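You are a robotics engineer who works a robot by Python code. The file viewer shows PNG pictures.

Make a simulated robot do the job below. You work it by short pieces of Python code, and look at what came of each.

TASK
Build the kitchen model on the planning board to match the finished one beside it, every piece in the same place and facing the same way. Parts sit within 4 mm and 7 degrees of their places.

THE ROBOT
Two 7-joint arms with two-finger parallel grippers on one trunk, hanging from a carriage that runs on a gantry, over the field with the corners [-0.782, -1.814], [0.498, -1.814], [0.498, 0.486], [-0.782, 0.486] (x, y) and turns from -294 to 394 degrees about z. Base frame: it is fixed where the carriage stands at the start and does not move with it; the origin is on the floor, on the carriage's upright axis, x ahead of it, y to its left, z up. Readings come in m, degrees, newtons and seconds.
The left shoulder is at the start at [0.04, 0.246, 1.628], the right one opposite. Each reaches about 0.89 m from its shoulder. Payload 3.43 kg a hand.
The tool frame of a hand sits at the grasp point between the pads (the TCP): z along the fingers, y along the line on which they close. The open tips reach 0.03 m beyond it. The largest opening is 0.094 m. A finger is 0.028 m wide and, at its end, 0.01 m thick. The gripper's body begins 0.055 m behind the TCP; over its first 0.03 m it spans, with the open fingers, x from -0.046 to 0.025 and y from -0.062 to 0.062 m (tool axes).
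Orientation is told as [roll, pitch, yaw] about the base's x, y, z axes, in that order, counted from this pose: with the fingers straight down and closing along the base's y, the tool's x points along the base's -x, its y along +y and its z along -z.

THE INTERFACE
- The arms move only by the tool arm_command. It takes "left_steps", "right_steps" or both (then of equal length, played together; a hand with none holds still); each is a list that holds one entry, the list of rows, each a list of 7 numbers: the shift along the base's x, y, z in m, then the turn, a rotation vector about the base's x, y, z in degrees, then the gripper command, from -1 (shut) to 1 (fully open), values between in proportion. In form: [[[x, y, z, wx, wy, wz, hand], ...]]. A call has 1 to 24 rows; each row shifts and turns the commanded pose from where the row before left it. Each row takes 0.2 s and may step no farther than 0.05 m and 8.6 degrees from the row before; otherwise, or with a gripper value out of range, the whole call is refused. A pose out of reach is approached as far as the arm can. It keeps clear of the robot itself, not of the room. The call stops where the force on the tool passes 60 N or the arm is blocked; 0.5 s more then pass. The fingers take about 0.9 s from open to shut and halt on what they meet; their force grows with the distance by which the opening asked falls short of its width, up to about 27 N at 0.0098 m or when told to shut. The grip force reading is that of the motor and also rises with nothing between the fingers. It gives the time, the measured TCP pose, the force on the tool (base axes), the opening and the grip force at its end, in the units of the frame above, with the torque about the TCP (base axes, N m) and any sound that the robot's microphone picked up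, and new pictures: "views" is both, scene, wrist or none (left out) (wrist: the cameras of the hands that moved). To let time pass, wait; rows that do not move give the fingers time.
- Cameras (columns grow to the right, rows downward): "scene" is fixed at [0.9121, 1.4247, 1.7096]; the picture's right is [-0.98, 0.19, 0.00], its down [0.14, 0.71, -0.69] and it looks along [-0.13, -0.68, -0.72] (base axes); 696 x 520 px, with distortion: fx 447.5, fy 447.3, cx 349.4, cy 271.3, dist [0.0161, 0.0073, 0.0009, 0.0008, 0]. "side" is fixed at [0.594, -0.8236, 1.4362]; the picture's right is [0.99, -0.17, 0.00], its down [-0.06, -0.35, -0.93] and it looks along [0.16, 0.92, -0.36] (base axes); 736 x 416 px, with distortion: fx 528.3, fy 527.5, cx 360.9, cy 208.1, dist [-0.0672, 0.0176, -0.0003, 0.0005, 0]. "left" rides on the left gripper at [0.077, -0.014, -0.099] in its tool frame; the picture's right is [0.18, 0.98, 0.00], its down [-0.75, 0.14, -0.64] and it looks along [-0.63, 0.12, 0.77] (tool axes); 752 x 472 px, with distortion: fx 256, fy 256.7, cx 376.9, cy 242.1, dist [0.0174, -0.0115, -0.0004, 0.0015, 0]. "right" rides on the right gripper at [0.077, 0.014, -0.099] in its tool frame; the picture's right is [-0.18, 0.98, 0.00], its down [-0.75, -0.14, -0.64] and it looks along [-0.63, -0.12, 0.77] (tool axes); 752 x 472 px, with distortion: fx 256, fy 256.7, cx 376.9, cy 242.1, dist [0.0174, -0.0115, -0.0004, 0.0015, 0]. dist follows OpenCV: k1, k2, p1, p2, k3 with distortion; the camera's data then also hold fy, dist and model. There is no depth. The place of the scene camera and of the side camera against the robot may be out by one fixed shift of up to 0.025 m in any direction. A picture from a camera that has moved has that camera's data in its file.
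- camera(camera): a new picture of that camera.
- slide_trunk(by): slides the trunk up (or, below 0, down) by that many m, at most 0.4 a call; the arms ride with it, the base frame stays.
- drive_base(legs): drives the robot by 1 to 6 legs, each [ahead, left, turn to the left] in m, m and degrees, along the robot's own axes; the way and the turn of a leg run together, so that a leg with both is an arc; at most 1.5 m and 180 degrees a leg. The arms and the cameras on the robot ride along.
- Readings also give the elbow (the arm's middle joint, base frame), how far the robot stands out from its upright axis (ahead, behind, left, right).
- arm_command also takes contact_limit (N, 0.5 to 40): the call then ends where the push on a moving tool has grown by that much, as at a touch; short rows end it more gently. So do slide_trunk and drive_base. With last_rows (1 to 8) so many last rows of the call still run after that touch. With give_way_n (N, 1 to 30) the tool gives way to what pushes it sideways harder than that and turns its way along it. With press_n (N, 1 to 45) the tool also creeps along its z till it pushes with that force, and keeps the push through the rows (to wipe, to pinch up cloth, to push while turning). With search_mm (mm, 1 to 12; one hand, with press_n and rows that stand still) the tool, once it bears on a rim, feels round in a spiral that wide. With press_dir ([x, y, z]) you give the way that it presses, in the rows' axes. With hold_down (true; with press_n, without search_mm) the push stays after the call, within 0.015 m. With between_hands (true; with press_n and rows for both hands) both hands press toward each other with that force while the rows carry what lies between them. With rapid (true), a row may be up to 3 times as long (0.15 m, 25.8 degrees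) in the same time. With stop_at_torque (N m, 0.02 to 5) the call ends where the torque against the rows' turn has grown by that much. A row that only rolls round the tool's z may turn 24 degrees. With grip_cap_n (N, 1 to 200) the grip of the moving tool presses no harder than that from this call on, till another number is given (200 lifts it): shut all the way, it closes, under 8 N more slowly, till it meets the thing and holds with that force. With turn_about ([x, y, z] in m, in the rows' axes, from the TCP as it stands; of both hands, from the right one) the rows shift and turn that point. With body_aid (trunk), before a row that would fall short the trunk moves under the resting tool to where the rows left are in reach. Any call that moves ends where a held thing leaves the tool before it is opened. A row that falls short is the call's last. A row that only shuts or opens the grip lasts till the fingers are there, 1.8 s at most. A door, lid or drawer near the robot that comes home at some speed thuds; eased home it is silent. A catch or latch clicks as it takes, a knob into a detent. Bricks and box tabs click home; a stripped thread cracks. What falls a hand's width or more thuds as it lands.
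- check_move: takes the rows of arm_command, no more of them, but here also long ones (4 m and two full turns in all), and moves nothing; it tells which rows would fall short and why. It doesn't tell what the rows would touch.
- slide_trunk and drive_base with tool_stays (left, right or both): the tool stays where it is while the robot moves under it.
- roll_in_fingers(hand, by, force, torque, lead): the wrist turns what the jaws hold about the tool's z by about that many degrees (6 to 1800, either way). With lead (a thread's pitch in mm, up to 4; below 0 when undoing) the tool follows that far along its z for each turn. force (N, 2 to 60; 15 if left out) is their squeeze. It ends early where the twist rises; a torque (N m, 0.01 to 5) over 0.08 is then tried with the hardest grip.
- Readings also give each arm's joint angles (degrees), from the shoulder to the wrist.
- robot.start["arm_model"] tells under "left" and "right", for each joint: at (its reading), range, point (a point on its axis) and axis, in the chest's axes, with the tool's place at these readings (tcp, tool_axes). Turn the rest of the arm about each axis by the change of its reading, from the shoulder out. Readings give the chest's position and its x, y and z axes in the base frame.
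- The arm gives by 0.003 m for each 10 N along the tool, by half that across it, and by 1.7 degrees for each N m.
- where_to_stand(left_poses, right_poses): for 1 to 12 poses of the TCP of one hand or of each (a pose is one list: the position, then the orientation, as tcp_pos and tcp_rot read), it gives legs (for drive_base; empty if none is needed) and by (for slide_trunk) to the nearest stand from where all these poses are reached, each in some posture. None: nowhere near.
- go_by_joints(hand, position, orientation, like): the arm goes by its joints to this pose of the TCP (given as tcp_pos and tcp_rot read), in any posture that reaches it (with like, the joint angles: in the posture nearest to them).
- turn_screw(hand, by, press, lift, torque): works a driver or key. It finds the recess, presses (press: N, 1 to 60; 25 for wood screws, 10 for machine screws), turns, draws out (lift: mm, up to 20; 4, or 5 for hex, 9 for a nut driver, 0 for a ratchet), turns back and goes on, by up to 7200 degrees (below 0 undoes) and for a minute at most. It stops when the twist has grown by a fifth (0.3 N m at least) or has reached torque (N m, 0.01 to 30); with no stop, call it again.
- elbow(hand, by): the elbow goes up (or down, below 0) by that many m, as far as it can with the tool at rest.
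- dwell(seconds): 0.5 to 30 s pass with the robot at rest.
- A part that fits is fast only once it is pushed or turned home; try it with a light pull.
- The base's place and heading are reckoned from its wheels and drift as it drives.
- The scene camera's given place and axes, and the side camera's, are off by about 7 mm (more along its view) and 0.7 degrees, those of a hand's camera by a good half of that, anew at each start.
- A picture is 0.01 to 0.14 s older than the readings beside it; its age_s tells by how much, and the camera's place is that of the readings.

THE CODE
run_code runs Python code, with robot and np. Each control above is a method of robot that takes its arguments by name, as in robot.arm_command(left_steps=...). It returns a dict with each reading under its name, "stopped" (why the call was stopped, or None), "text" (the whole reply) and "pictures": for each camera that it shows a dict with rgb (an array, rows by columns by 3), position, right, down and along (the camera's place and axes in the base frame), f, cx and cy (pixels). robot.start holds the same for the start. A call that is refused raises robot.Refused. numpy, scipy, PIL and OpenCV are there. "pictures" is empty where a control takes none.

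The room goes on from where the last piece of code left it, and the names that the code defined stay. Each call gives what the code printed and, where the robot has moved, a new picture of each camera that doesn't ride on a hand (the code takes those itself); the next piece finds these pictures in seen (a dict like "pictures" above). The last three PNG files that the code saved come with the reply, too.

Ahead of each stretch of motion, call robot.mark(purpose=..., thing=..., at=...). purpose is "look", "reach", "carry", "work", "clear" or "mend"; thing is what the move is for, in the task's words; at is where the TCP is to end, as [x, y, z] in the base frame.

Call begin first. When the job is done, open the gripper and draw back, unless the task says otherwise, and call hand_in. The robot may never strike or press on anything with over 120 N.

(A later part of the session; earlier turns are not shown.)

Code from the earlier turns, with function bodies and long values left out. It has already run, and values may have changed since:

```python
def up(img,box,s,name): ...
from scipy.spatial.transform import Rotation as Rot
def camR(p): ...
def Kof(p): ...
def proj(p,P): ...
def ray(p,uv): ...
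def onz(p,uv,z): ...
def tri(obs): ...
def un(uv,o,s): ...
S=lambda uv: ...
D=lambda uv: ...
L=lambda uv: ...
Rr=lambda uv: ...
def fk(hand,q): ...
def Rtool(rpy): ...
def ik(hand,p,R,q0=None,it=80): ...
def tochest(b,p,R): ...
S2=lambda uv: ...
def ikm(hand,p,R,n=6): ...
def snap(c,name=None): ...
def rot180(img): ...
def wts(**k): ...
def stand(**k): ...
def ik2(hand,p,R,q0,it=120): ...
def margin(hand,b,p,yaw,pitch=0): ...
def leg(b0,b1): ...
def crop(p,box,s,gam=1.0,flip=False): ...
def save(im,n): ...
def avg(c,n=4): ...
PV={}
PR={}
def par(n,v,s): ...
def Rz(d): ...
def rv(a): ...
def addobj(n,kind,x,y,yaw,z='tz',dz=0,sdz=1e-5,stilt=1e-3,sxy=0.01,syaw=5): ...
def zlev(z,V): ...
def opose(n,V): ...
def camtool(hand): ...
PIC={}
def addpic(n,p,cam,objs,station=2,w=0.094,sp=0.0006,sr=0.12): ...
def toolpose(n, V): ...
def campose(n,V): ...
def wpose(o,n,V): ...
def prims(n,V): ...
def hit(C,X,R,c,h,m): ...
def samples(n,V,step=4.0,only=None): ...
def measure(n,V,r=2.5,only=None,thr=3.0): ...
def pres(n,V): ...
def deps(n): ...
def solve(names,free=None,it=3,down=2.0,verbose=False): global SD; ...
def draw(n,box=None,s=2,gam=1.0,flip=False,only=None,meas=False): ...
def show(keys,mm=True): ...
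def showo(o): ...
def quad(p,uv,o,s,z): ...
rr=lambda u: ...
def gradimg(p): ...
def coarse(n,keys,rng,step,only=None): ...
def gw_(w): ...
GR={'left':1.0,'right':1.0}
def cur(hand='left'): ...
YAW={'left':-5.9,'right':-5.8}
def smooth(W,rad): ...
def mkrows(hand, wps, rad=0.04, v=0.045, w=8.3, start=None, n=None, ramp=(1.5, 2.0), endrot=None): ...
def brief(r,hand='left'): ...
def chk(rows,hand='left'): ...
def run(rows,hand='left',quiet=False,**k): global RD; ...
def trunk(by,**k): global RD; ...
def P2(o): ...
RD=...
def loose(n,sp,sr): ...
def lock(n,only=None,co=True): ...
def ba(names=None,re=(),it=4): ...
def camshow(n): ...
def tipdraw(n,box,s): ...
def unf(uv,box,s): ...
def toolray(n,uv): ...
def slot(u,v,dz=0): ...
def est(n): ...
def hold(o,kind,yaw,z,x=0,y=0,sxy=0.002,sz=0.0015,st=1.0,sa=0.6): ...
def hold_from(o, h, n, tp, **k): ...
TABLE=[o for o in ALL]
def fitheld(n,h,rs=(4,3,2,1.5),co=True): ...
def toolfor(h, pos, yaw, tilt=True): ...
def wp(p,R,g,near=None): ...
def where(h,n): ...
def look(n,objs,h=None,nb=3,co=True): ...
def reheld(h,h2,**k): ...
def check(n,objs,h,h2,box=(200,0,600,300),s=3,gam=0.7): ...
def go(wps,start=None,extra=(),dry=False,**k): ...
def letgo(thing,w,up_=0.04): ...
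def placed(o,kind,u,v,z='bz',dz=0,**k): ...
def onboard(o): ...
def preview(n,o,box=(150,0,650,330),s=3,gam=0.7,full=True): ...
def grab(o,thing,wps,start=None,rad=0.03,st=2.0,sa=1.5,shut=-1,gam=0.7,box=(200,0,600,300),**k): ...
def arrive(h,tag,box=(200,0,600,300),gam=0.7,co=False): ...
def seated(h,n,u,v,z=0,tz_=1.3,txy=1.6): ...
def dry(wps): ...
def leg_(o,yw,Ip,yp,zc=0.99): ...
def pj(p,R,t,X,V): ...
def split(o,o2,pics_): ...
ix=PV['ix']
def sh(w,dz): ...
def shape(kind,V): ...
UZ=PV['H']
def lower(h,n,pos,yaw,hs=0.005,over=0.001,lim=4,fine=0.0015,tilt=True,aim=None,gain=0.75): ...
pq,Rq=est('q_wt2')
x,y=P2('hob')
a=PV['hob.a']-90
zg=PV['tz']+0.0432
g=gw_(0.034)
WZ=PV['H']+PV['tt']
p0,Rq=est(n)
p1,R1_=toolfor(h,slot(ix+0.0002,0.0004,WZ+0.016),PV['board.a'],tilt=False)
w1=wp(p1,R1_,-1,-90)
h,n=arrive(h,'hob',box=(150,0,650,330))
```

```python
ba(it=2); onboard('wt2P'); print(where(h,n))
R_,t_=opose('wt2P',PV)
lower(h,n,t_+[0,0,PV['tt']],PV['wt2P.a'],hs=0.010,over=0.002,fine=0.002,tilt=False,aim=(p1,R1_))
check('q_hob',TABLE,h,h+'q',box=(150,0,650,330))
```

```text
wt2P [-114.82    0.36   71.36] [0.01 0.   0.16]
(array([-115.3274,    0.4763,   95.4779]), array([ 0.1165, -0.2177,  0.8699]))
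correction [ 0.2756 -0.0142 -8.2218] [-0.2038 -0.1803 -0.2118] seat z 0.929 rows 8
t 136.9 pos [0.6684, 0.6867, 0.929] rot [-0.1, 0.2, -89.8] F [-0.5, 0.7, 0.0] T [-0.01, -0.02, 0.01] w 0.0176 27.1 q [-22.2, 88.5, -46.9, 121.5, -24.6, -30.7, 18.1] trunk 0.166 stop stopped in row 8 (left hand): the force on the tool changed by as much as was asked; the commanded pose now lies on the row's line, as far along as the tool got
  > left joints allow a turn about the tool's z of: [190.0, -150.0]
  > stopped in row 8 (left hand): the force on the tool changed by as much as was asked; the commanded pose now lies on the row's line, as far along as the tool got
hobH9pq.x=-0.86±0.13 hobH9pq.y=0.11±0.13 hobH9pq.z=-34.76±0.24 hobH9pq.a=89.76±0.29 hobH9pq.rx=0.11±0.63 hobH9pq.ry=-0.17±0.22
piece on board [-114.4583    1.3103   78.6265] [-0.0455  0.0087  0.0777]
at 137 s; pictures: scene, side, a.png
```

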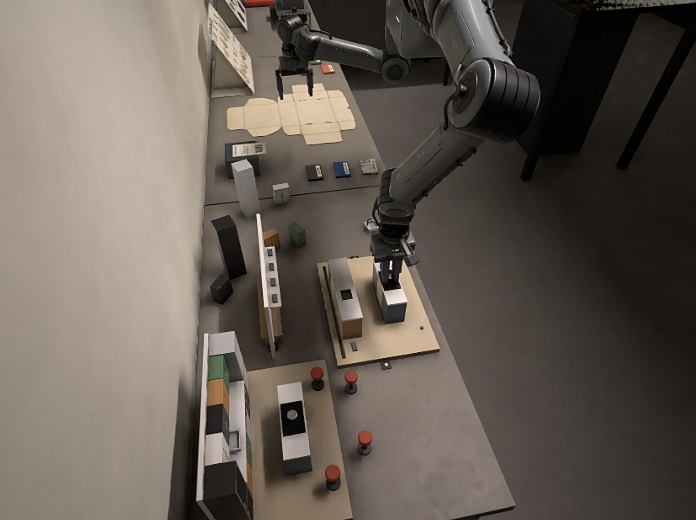

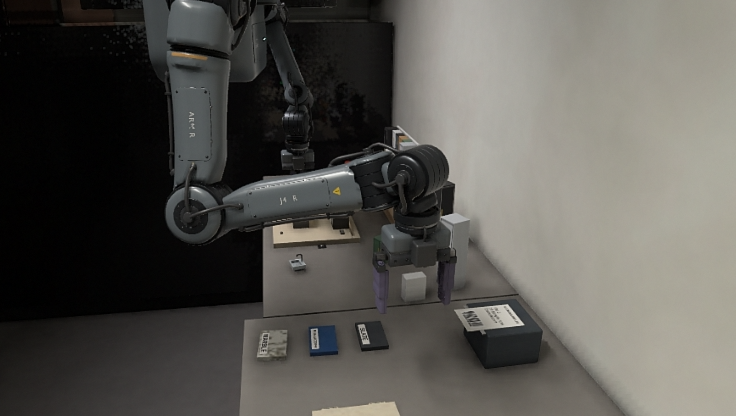

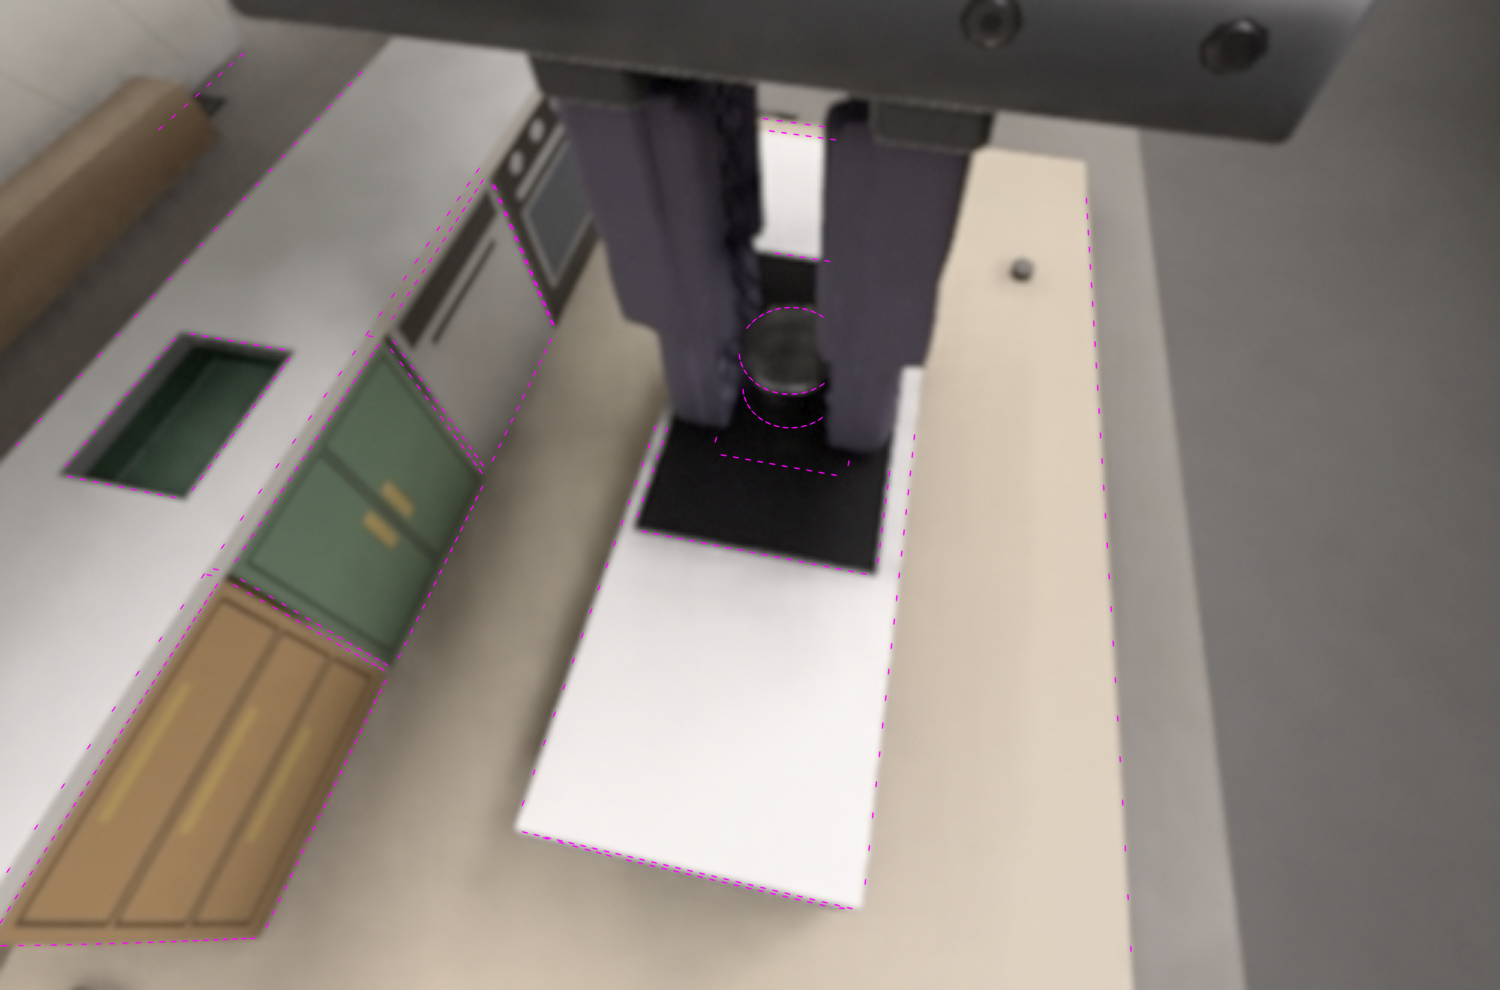

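```python
pq,Rq=est('q_hob')
letgo('hob',0.036,0.03); placed('hobP','hob',ix+0.0005,0.0008,z='wz',dz=0.0005,sdz=0.001,stilt=0.3)
x,y=P2('st2'); g=gw_(0.046); zg=PV['tz']+PV['uh']+0.016
dry([[x,y,0.96,-90]]+sh([[x,y,zg+0.025,-90],[x,y,zg,-90]],0.064)+[[x,y,0.93,-90],[0.608,0.792,0.93,-90],[0.608,0.792,0.887,-90],[0.608,0.792,0.93,-90],[0.81,0.912,0.92,-90],[0.81,0.912,zg,-90]]+sh([[0.81,0.912,0.96,-90],[0.76,0.83,1.0,-90],[0.608,0.58,1.0,-90],[0.608,0.58,0.887,-90]],-0.085))
robot.mark(purpose='reach',thing='stool',at=[x,y,zg])
go([[pq[0]+0.02,pq[1]+0.06,0.965,-90,gw_(0.042)],[x,y,0.96,-90,g]],start=(pq+[0,0,0.03],Rq),rad=0.04)
trunk(-0.064)
look('a_st2',TABLE); ba(re=['a_st2'],it=3); showo('st2'); save(draw('a_st2',(150,0,752,330),2,flip=True,gam=0.8),'c.png')
```

```text
13 every row is in reach
t 141.7 pos [0.8095, 1.0497, 0.9616] rot [0.1, -0.5, -90.3] F [0.2, 0.3, -0.2] T [-0.04, -0.05, -0.02] w 0.0451 0.0 q [33.8, 66.1, -57.5, 16.0, -64.9, 14.2, -47.9] trunk 0.166 stop None
  > left joints allow a turn about the tool's z of: [170.0, -220.0]
t 143.0 pos [0.8091, 1.0493, 0.8958] rot [0.1, -0.4, -90.2] F [0.1, 0.5, 0.5] T [0.01, -0.04, 0.02] w 0.0451 0.0 q [34.5, 66.0, -60.6, 16.0, -63.9, 16.1, -46.4] trunk 0.23 stop None
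st2.x=809.68±0.27 st2.y=1049.35±0.26
at 143 s; pictures: scene, side, c.png
```

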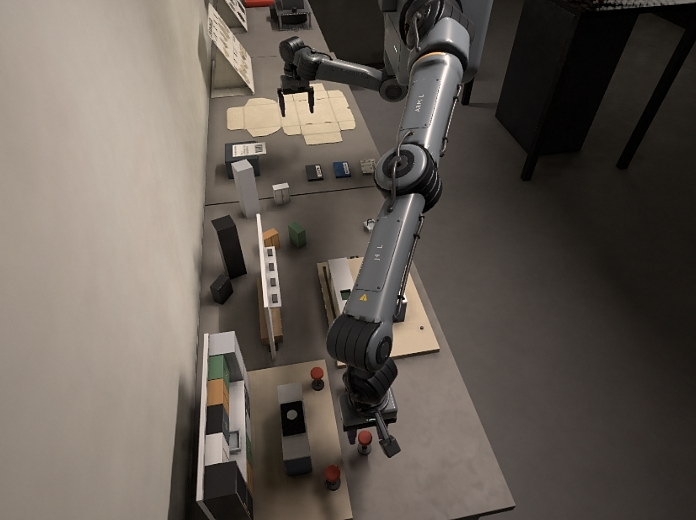

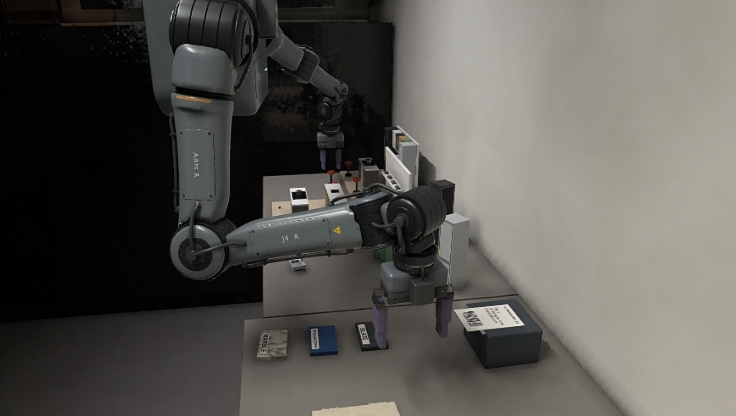

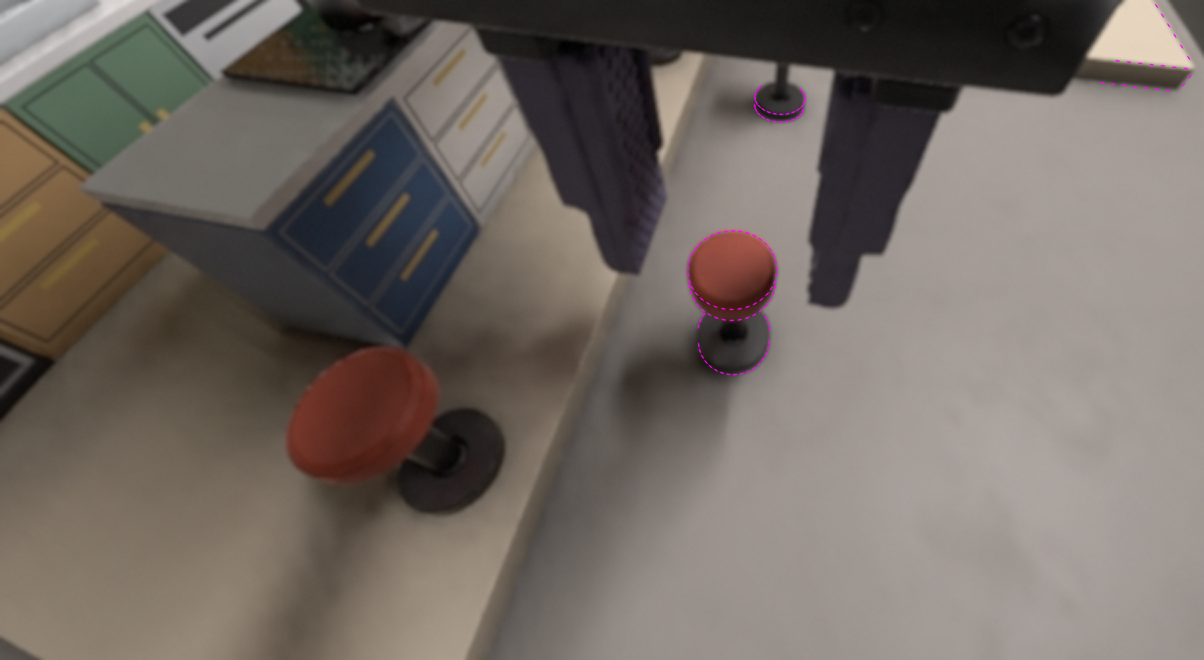

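```python
p0,Rq=est('a_st2'); print(p0,P2('st2'))
trunk(float(zg-p0[2]))
run([[0,0,0,0,0,0,-1]])
TABLE.remove('st2'); n='g_st2'; look(n,TABLE); solve([n],free=lambda k:k.startswith(n+'.'))
h='st2H'; hold_from('st2',h,n,est(n),st=3,sa=1e-5); PIC[n]['objs'].append(h); fitheld(n,h); save(draw(n,(280,100,500,300),4,flip=True,gam=0.7),'b.png')
assert 0.023<RD['left_grip_width']<0.030
p0,Rq=est(n)
p1,R1_=toolfor(h,slot(PV['p2x'],PV['p2y'],0.011),0); w1=wp(p1,R1_,-1,-90)
robot.mark(purpose='carry',thing='stool',at=list(p1-[0,0,0.011]))
trunk(0.08)
go([[p1[0]+0.004,p1[1]+0.012,0.925]+w1[3:],w1],rad=0.02,start=(p0+[0,0,0.08],Rq),v=0.042)
h,n=arrive(h,'st2',box=(150,0,650,330))
```

```text
[0.8092 1.0506 0.8966] [0.8097 1.0493]
t 144.1 pos [0.8095, 1.0501, 0.8698] rot [0.1, -0.4, -90.2] F [0.0, -0.1, -0.1] T [-0.03, -0.02, -0.01] w 0.0451 0.0 q [34.6, 65.9, -60.4, 15.6, -64.1, 15.9, -46.9] trunk 0.256 stop None
t 145.0 pos [0.8094, 1.05, 0.8697] rot [0.1, -0.4, -90.2] F [0.4, 0.0, 0.1] T [0.0, 0.01, -0.01] w 0.0265 27.1 q [34.6, 65.9, -60.4, 15.6, -64.1, 15.9, -46.9] trunk 0.256 stop None
  > left_mean force: [0.1, -0.1, -0.03]
  > right_mean force: [-0.11, -0.03, 0.05]
  > left joints allow a turn about the tool's z of: [170.0, -220.0]
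st2H.x=1.21±0.23 st2H.y=0.17±0.11 st2H.z=-70.04±0.39 st2H.rx=-0.24±0.20 st2H.ry=0.35±0.20
t 146.5 pos [0.8091, 1.0497, 0.9494] rot [0.1, -0.4, -90.2] F [0.4, 0.3, 0.2] T [-0.04, -0.01, -0.02] w 0.0265 26.9 q [34.5, 65.9, -59.2, 15.5, -64.5, 15.1, -47.4] trunk 0.176 stop None
t 150.0 pos [0.608, 0.7906, 0.8965] rot [0.3, -0.3, -89.7] F [-0.3, -0.1, 0.3] T [0.0, 0.0, 0.0] w 0.0265 27.5 q [-55.6, 25.7, 39.2, 104.6, -64.3, -37.6, -38.4] trunk 0.176 stop None
  > left joints allow a turn about the tool's z of: [140.0, -220.0]
st2Hp.x=1.51±0.18 st2Hp.y=0.21±0.10 st2Hp.z=-71.11±0.36 st2Hp.rx=-0.32±0.17 st2Hp.ry=0.69±0.19
piece on board [-175.6261  104.45     10.281 ] [0.1954 0.1153 0.344 ]
at 150 s; pictures: scene, side, b.png, a.png
```

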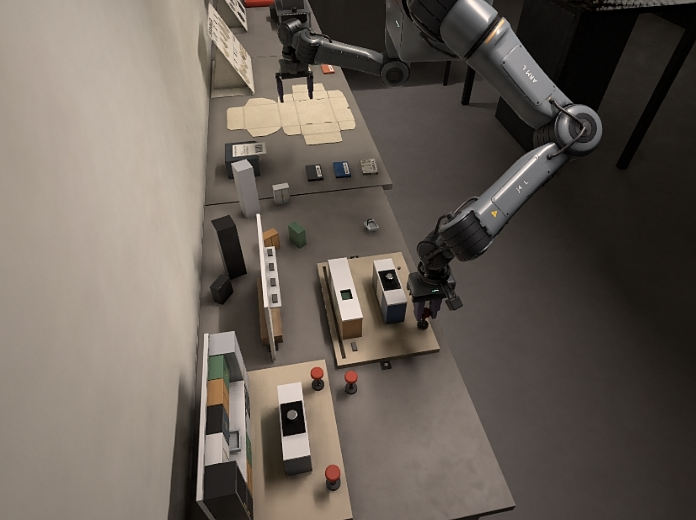

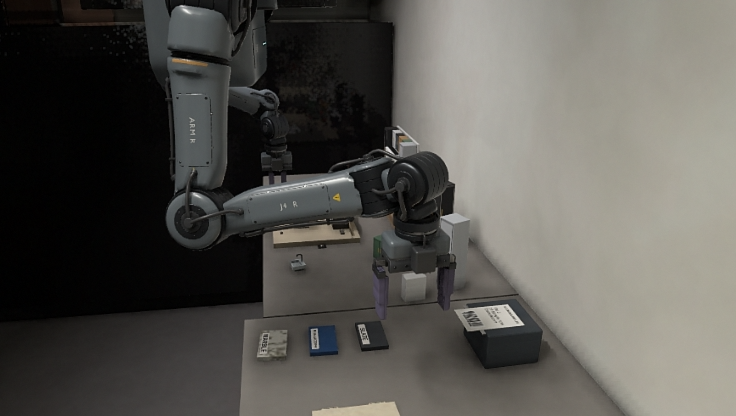

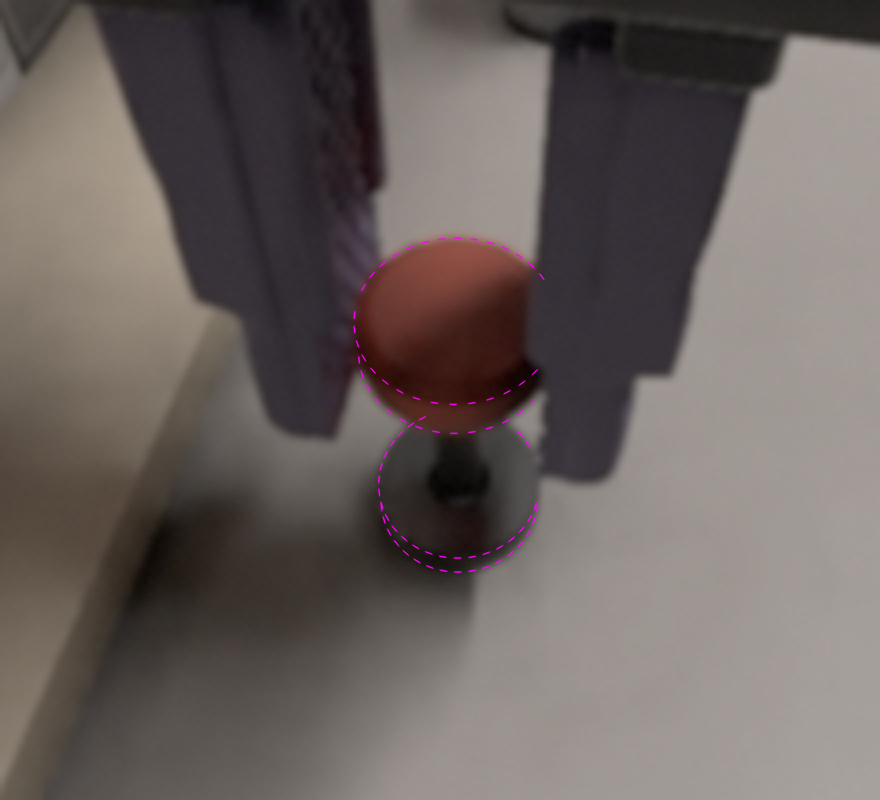

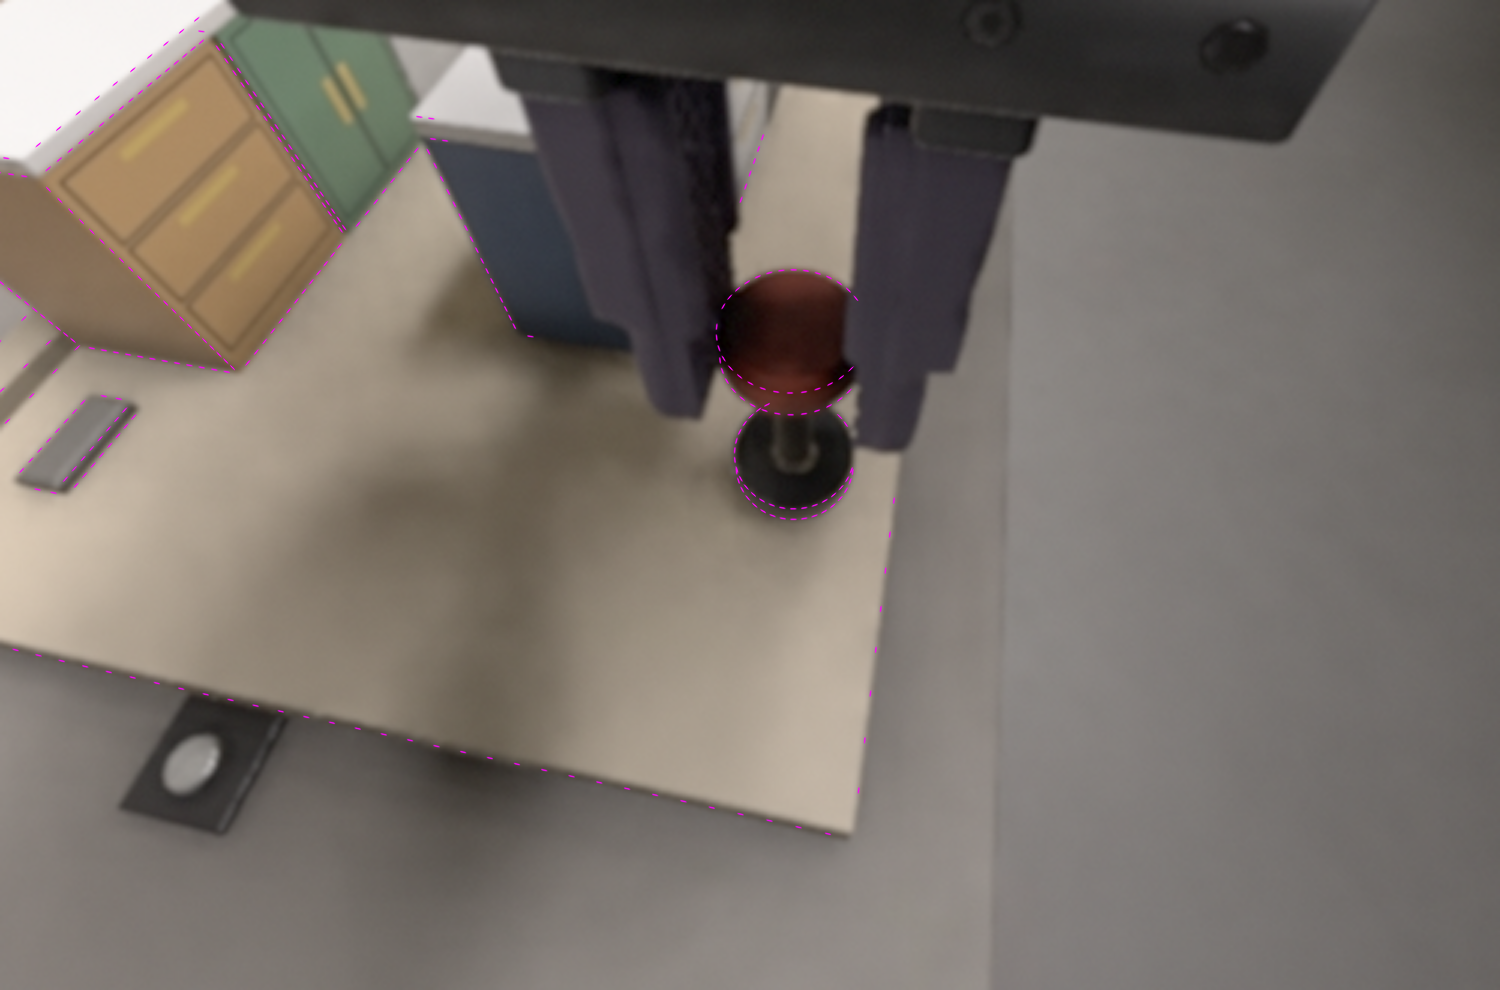

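```python
ba(it=2)
zz=PV['tz']-est('g_st2')[0][2]; print(zz); PV[h+'.z']=zz; PR[h+'.z']=(zz,0.0002); fitheld(n,h,co=False,rs=(2,1.5)); print(where(h,n)); show(['p1x','p1y','p2x','p2y'])
lower(h,n,slot(PV['p2x'],PV['p2y']),0,hs=0.006,over=0.0012,aim=(p1,R1_),tilt=False)
check('q_st2',TABLE,h,h+'q',box=(150,0,650,330))
```

```text
-0.06947541391314604
st2Hp.x=0.98±0.13 st2Hp.y=0.01±0.10 st2Hp.z=-69.66±0.18 st2Hp.rx=-0.01±0.19 st2Hp.ry=0.12±0.18
(array([-175.7789,  105.0171,   11.589 ]), array([ 0.2014, -0.1906, -0.2127]))
p1x=-175.44 p1y=-105.25 p2x=-175.31 p2y=105.08
correction [ 0.6718 -0.421  -5.5817] [ 0.337   0.2131 -0.1599] seat z 0.8862 rows 7
t 152.0 pos [0.6087, 0.792, 0.8849] rot [0.3, -0.3, -89.7] F [-0.2, -0.2, -0.3] T [0.02, -0.03, 0.0] w 0.0265 27.4 q [-54.7, 25.6, 37.7, 102.6, -62.2, -37.7, -40.3] trunk 0.175 stop stopped in row 7 (left hand): the force on the tool changed by as much as was asked; the commanded pose now lies on the row's line, as far along as the tool got
  > left joints allow a turn about the tool's z of: [140.0, -230.0]
  > stopped in row 7 (left hand): the force on the tool changed by as much as was asked; the commanded pose now lies on the row's line, as far along as the tool got
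st2Hpq.x=1.07±0.12 st2Hpq.y=0.11±0.09 st2Hpq.z=-69.75±0.18 st2Hpq.rx=0.11±0.18 st2Hpq.ry=-0.00±0.16
piece on board [-174.4091  104.5656   -0.0414] [ 0.3105 -0.4101 -0.3455]
at 152 s; pictures: scene, side, a.png
```

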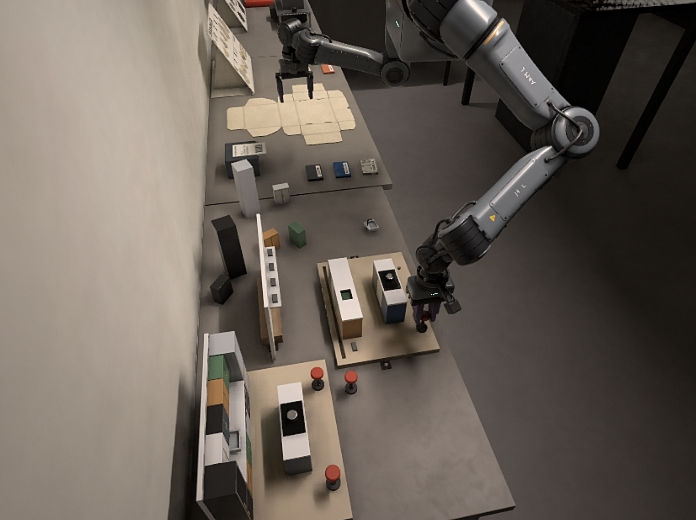

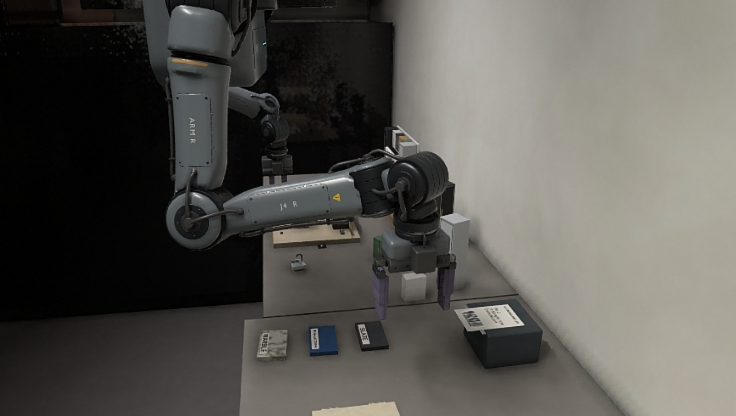

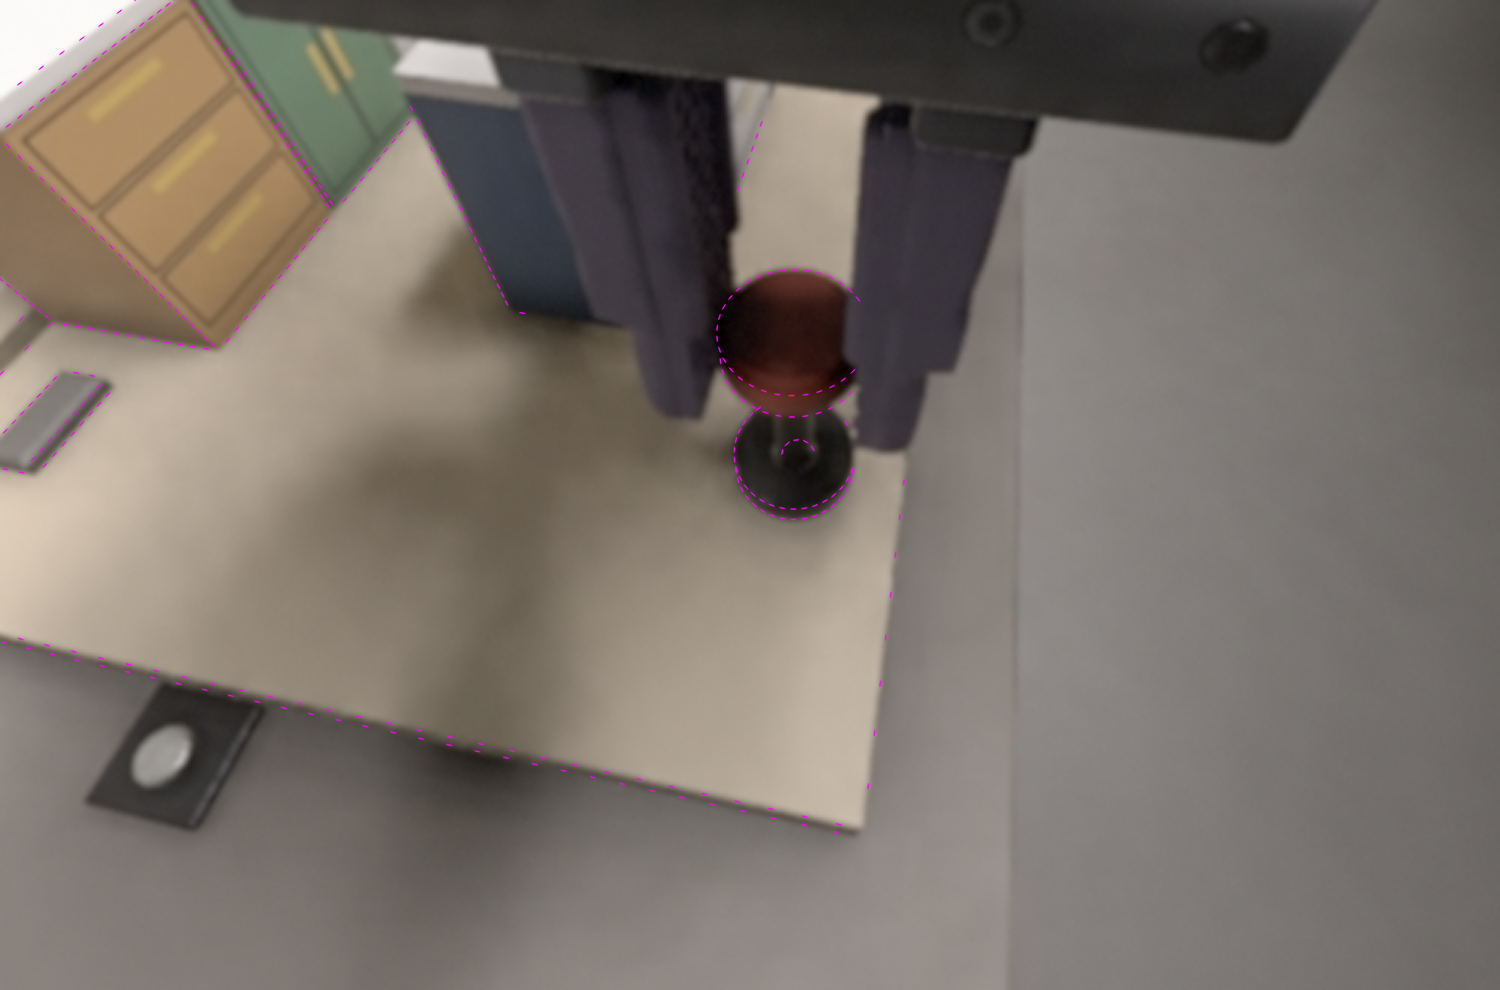

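```python
pq,Rq=est('q_st2')
letgo('stool',0.044,0.035); placed('st2P','stool',PV['p2x']+0.0007,PV['p2y']-0.0004,syaw=1e-5)
x,y=P2('st1'); g=gw_(0.044); zg=PV['tz']+PV['uh']+0.016
h,n=grab('st1','stool',[[pq[0]+0.03,pq[1]+0.03,0.93,-88,g],[x,y,0.925,-75,g],[x,y,zg,-75,g]],start=(pq+[0,0,0.035],Rq),rad=[0.03,0.025],st=3,sa=1e-5,v=0.04)
assert 0.023<RD['left_grip_width']<0.030
p0,Rq=est(n); zz=PV['tz']-p0[2]; PV[h+'.z']=zz; PR[h+'.z']=(zz,0.0002); PV[h+'.a']=90; PR[h+'.a']=(90,1e-5); fitheld(n,h,co=False,rs=(2,1.5))
p1,R1_=toolfor(h,slot(PV['p1x'],PV['p1y'],0.011),0,tilt=False); w1=wp(p1,R1_,-1,-90)
robot.mark(purpose='carry',thing='stool',at=list(p1-[0,0,0.011]))
trunk(0.095)
go([[0.775,0.855,1.0,-78,-1],[0.64,0.635,1.0,-88,-1],[p1[0],p1[1]-0.002,0.98]+w1[3:],w1],rad=[0.04,0.03,0.025],start=(p0+[0,0,0.095],Rq),v=0.042)
h,n=arrive(h,'st1',box=(150,0,650,330))
```

```text
t 156.9 pos [0.8109, 0.9101, 0.8707] rot [-0.4, 0.5, -75.1] F [0.1, -0.6, -0.2] T [0.0, 0.0, -0.01] w 0.0263 27.1 q [-12.1, 54.7, 6.0, 58.4, -63.9, -25.2, -22.4] trunk 0.175 stop None
  > left joints allow a turn about the tool's z of: [180.0, -360.0]
st1H10.x=0.34±0.20 st1H10.y=0.55±0.12 st1H10.z=-70.77±0.45 st1H10.rx=-0.11±0.20 st1H10.ry=-0.71±0.20
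st1H10.x=0.04±0.13 st1H10.y=0.56±0.12 st1H10.z=-70.03±0.19 st1H10.rx=0.01±0.20 st1H10.ry=-0.88±0.17
t 158.6 pos [0.8117, 0.9124, 0.9646] rot [-0.3, 0.5, -75.2] F [0.2, -0.6, -0.7] T [0.02, 0.01, 0.04] w 0.0263 27.3 q [-12.4, 54.5, 6.5, 58.7, -64.0, -25.4, -22.4] trunk 0.08 stop None
t 161.8 pos [0.6069, 0.5824, 0.8957] rot [-0.1, -0.3, -90.1] F [0.1, 0.4, -0.4] T [0.02, 0.0, 0.01] w 0.0263 27.4 q [-48.0, 33.0, -10.6, 106.5, -20.4, -49.7, -36.1] trunk 0.08 stop None
  > left joints allow a turn about the tool's z of: [180.0, -110.0]
st1H10p.x=-0.02±0.13 st1H10p.y=0.54±0.08 st1H10p.z=-70.10±0.18 st1H10p.rx=0.15±0.17 st1H10p.ry=-0.52±0.17
piece on board [-175.758  -104.9462   10.7105] [-0.1342 -0.0326 -0.9796]
at 162 s; pictures: scene, side, b.png, a.png
```

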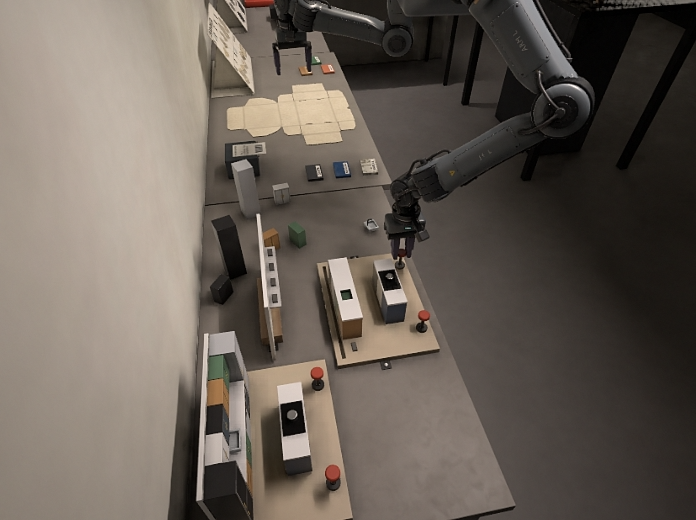

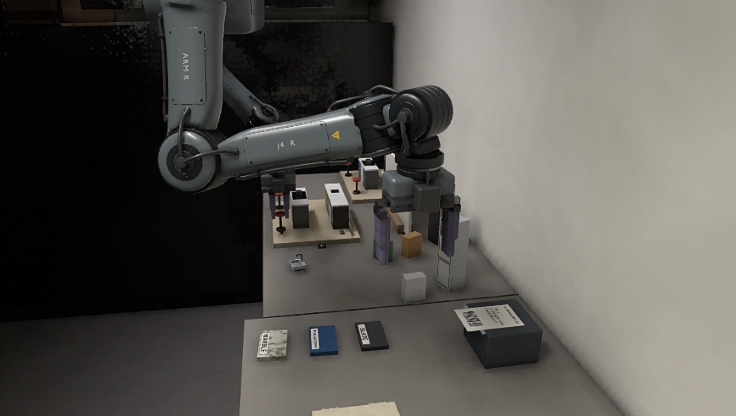

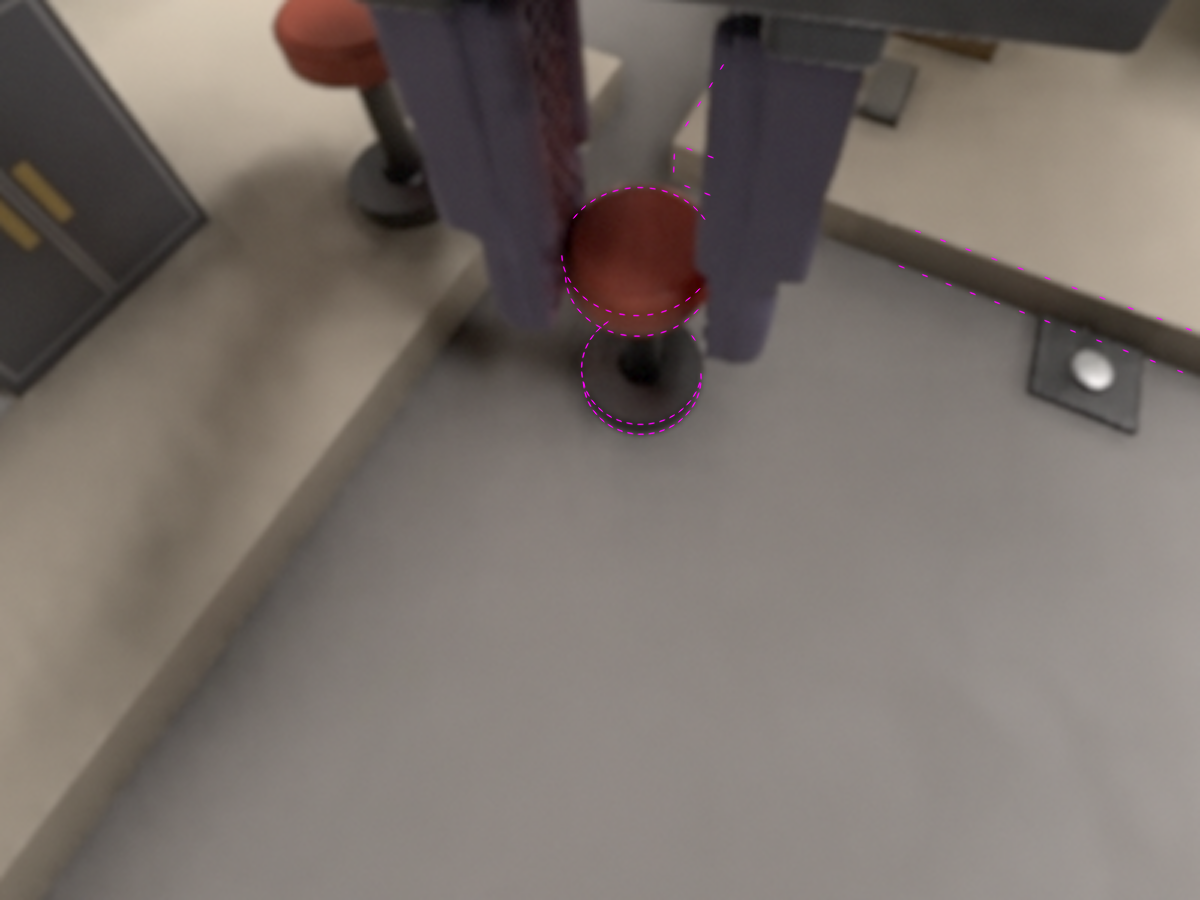

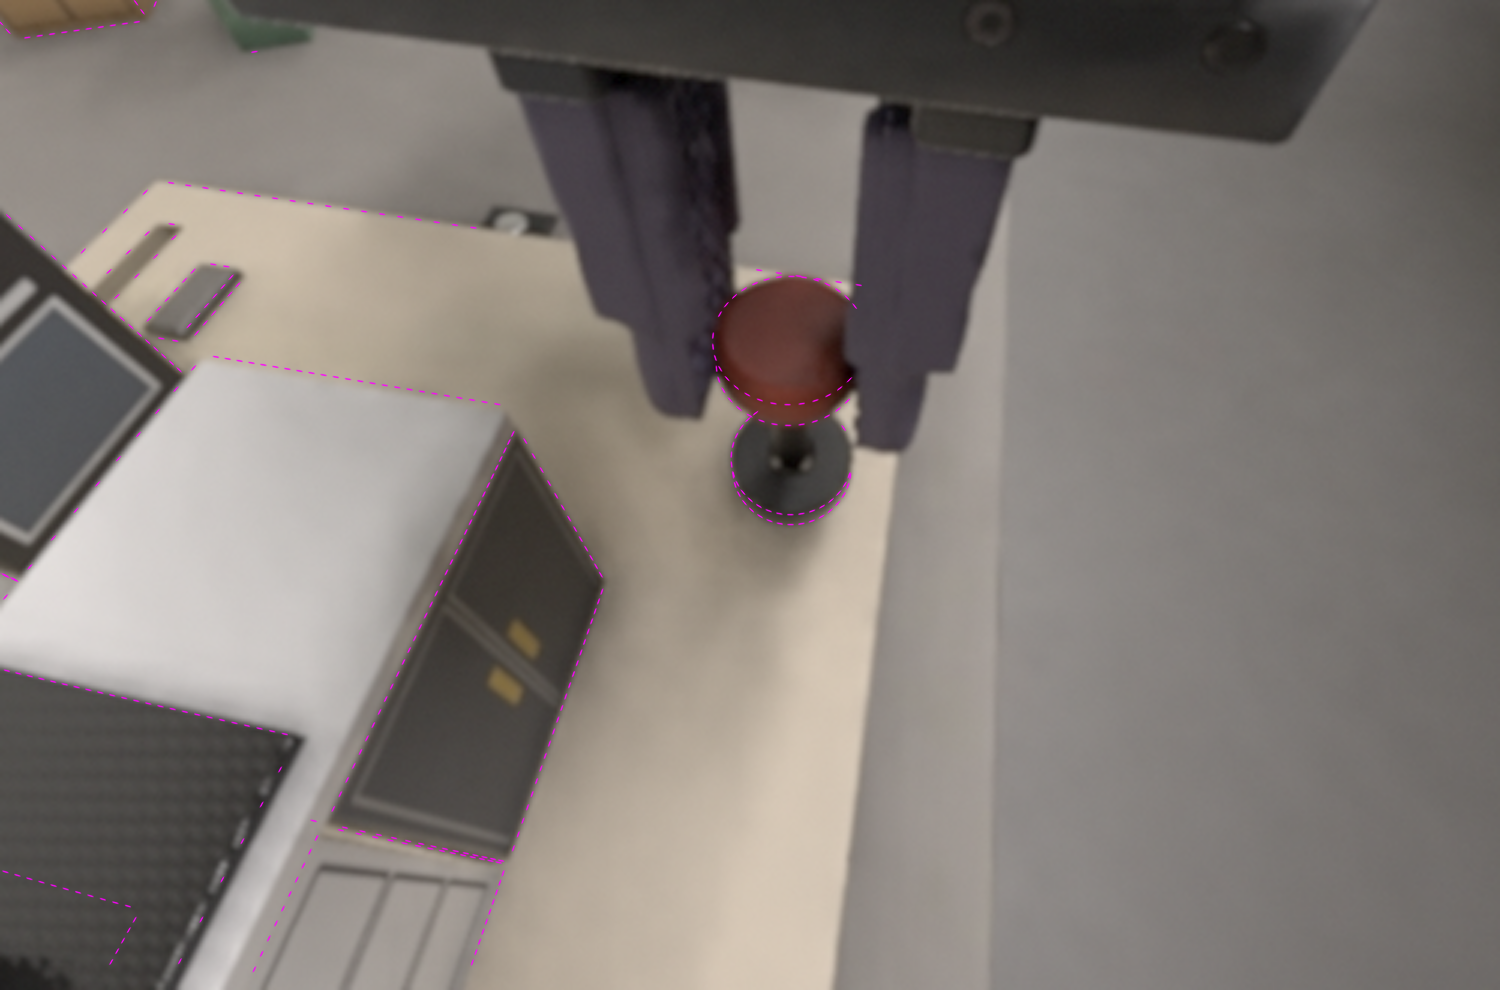

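```python
lower(h,n,slot(PV['p1x'],PV['p1y']),0,hs=0.006,over=0.0012,aim=(p1,R1_),tilt=True)
check('q_st1',TABLE,h,h+'q',box=(150,0,650,330)); seated(h+'q','q_st1',PV['p1x'],PV['p1y'])
# the finished model, as one object with its own offsets
for k,v,s_ in[('r_sx',0,.003),('r_sy',.0255,.002),('r_sz',0,.002),('r_cx',.011,.002),('r_cz',.118,.003),('r_wz',.184,.004),('r_wx',.029,.001),('r_tz',0,.002)]: par(k,v,s_)
_shape1=shape
def shape(kind,V):
    if kind!='ref': return _shape1(kind,V)
    p=V['pitch']; o=[]
    def add(kd,x,y,z):
        for k,c,hh in _shape1(kd,V): o.append((k,(c[0]+x,c[1]+y,c[2]+z),hh))
    o.append(('box',(0,0,V['H']/2),(V['D']/2,1.5*p+V['W']/2,V['H']/2)))
    o.append(('box',(0,0,V['H']+V['tt']/2),(V['td']/2,V['tl1']/2,V['tt']/2)))
    o.append(('box',(V['ix'],0,V['H']/2),(V['D']/2,p+V['W']/2,V['H']/2)))
    o.append(('box',(V['ix'],0,V['H']+V['tt']/2),(V['td']/2,V['tl2']/2,V['tt']/2)))
    add('sink',V['r_sx'],V['r_sy'],V['H']+V['tt']+V['r_sz'])
    for s in(-1,1): add('tall',0,2.5*p*s,V['r_tz']); add('stool',V['p1x'],s*V['p2y'],0)
    for i in range(4): add('cab',V['r_cx'],(i-1.5)*p,V['r_cz'])
    o.append(('box',(V['r_wx'],0,V['r_wz']/2),(V['wt']/2,V['wl']/2,V['r_wz']/2)))
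    return o
addobj('ref','ref',0.8783+0.1754,0.9+0.105,0,z='bz',sdz=0.003,sxy=0.01,syaw=1)
RP=['sc0','sd0','L1','R1','L3','a_wt1h','a_st2']
for nn in RP: PIC[nn]['objs'].append('ref')
print(coarse('L3',['ref.x','ref.y','ref.z'],[.01,.01,.004],[.001]*3,only=['ref']))
for r_ in(4,3,2,1.5):
    for nn in RP: measure(nn,PV,r_,only=['ref'])
    solve(RP,free=lambda k:k.startswith(('ref.','r_')))
showo('ref'); show([k for k in PV if k.startswith('r_')]+['kt','kd','kw','kx','HT','HC','DC','fz','wh','fsx','fd','wt','wl','sll']); showo('wall')
save(draw('L3',(470,0,752,230),5,flip=True,gam=0.8,only=['ref']),'b.png');save(draw('R1',(600,190,752,370),7,flip=True,gam=0.8,only=['ref']),'c.png')
```

```text
correction [ 0.3292 -1.3032 -4.7114] [0.864  0.0697 0.0916] seat z 0.8866 rows 7
t 164.0 pos [0.6075, 0.5791, 0.8856] rot [0.0, 0.6, -90.1] F [-0.8, -0.2, -0.5] T [0.02, 0.02, 0.02] w 0.0263 27.1 q [-46.4, 32.6, -12.8, 104.4, -17.5, -49.8, -37.8] trunk 0.08 stop stopped in row 7 (left hand): the force on the tool changed by as much as was asked; the commanded pose now lies on the row's line, as far along as the tool got
  > left joints allow a turn about the tool's z of: [180.0, -110.0]
  > stopped in row 7 (left hand): the force on the tool changed by as much as was asked; the commanded pose now lies on the row's line, as far along as the tool got
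st1H10pq.x=0.05±0.12 st1H10pq.y=0.53±0.09 st1H10pq.z=-70.13±0.18 st1H10pq.rx=0.01±0.16 st1H10pq.ry=-0.47±0.17
piece on board [-175.1689 -105.8234   -0.5116] [-0.2449 -0.0153 -0.2758]
(array([ 0.005, -0.001, -0.002]), 0.65)
ref.x=1058.39±0.04 ref.y=1002.20±0.04 ref.z=0.17±0.04 ref.a=-0.38±0.01
r_sx=-0.54±0.23 r_sy=25.85±0.16 r_sz=-0.40±0.11 r_cx=11.04±0.07 r_cz=115.67±0.07 r_wz=181.78±0.23 r_wx=28.82±0.11 r_tz=-0.15±0.08 kt=9.63 kd=34.43 kw=39.94 kx=-2.73 HT=177.26 HC=59.52 DC=26.81 fz=132.26 wh=199.14 fsx=-16.81 fd=27.57 wt=8.21 wl=306.48 sll=308.12
wall.x=973.42 wall.y=656.45 wall.z=5.05 wall.a=-0.06 wall.rx=-0.03 wall.ry=-1.87
at 164 s; pictures: scene, side, a.png, b.png, c.png
```

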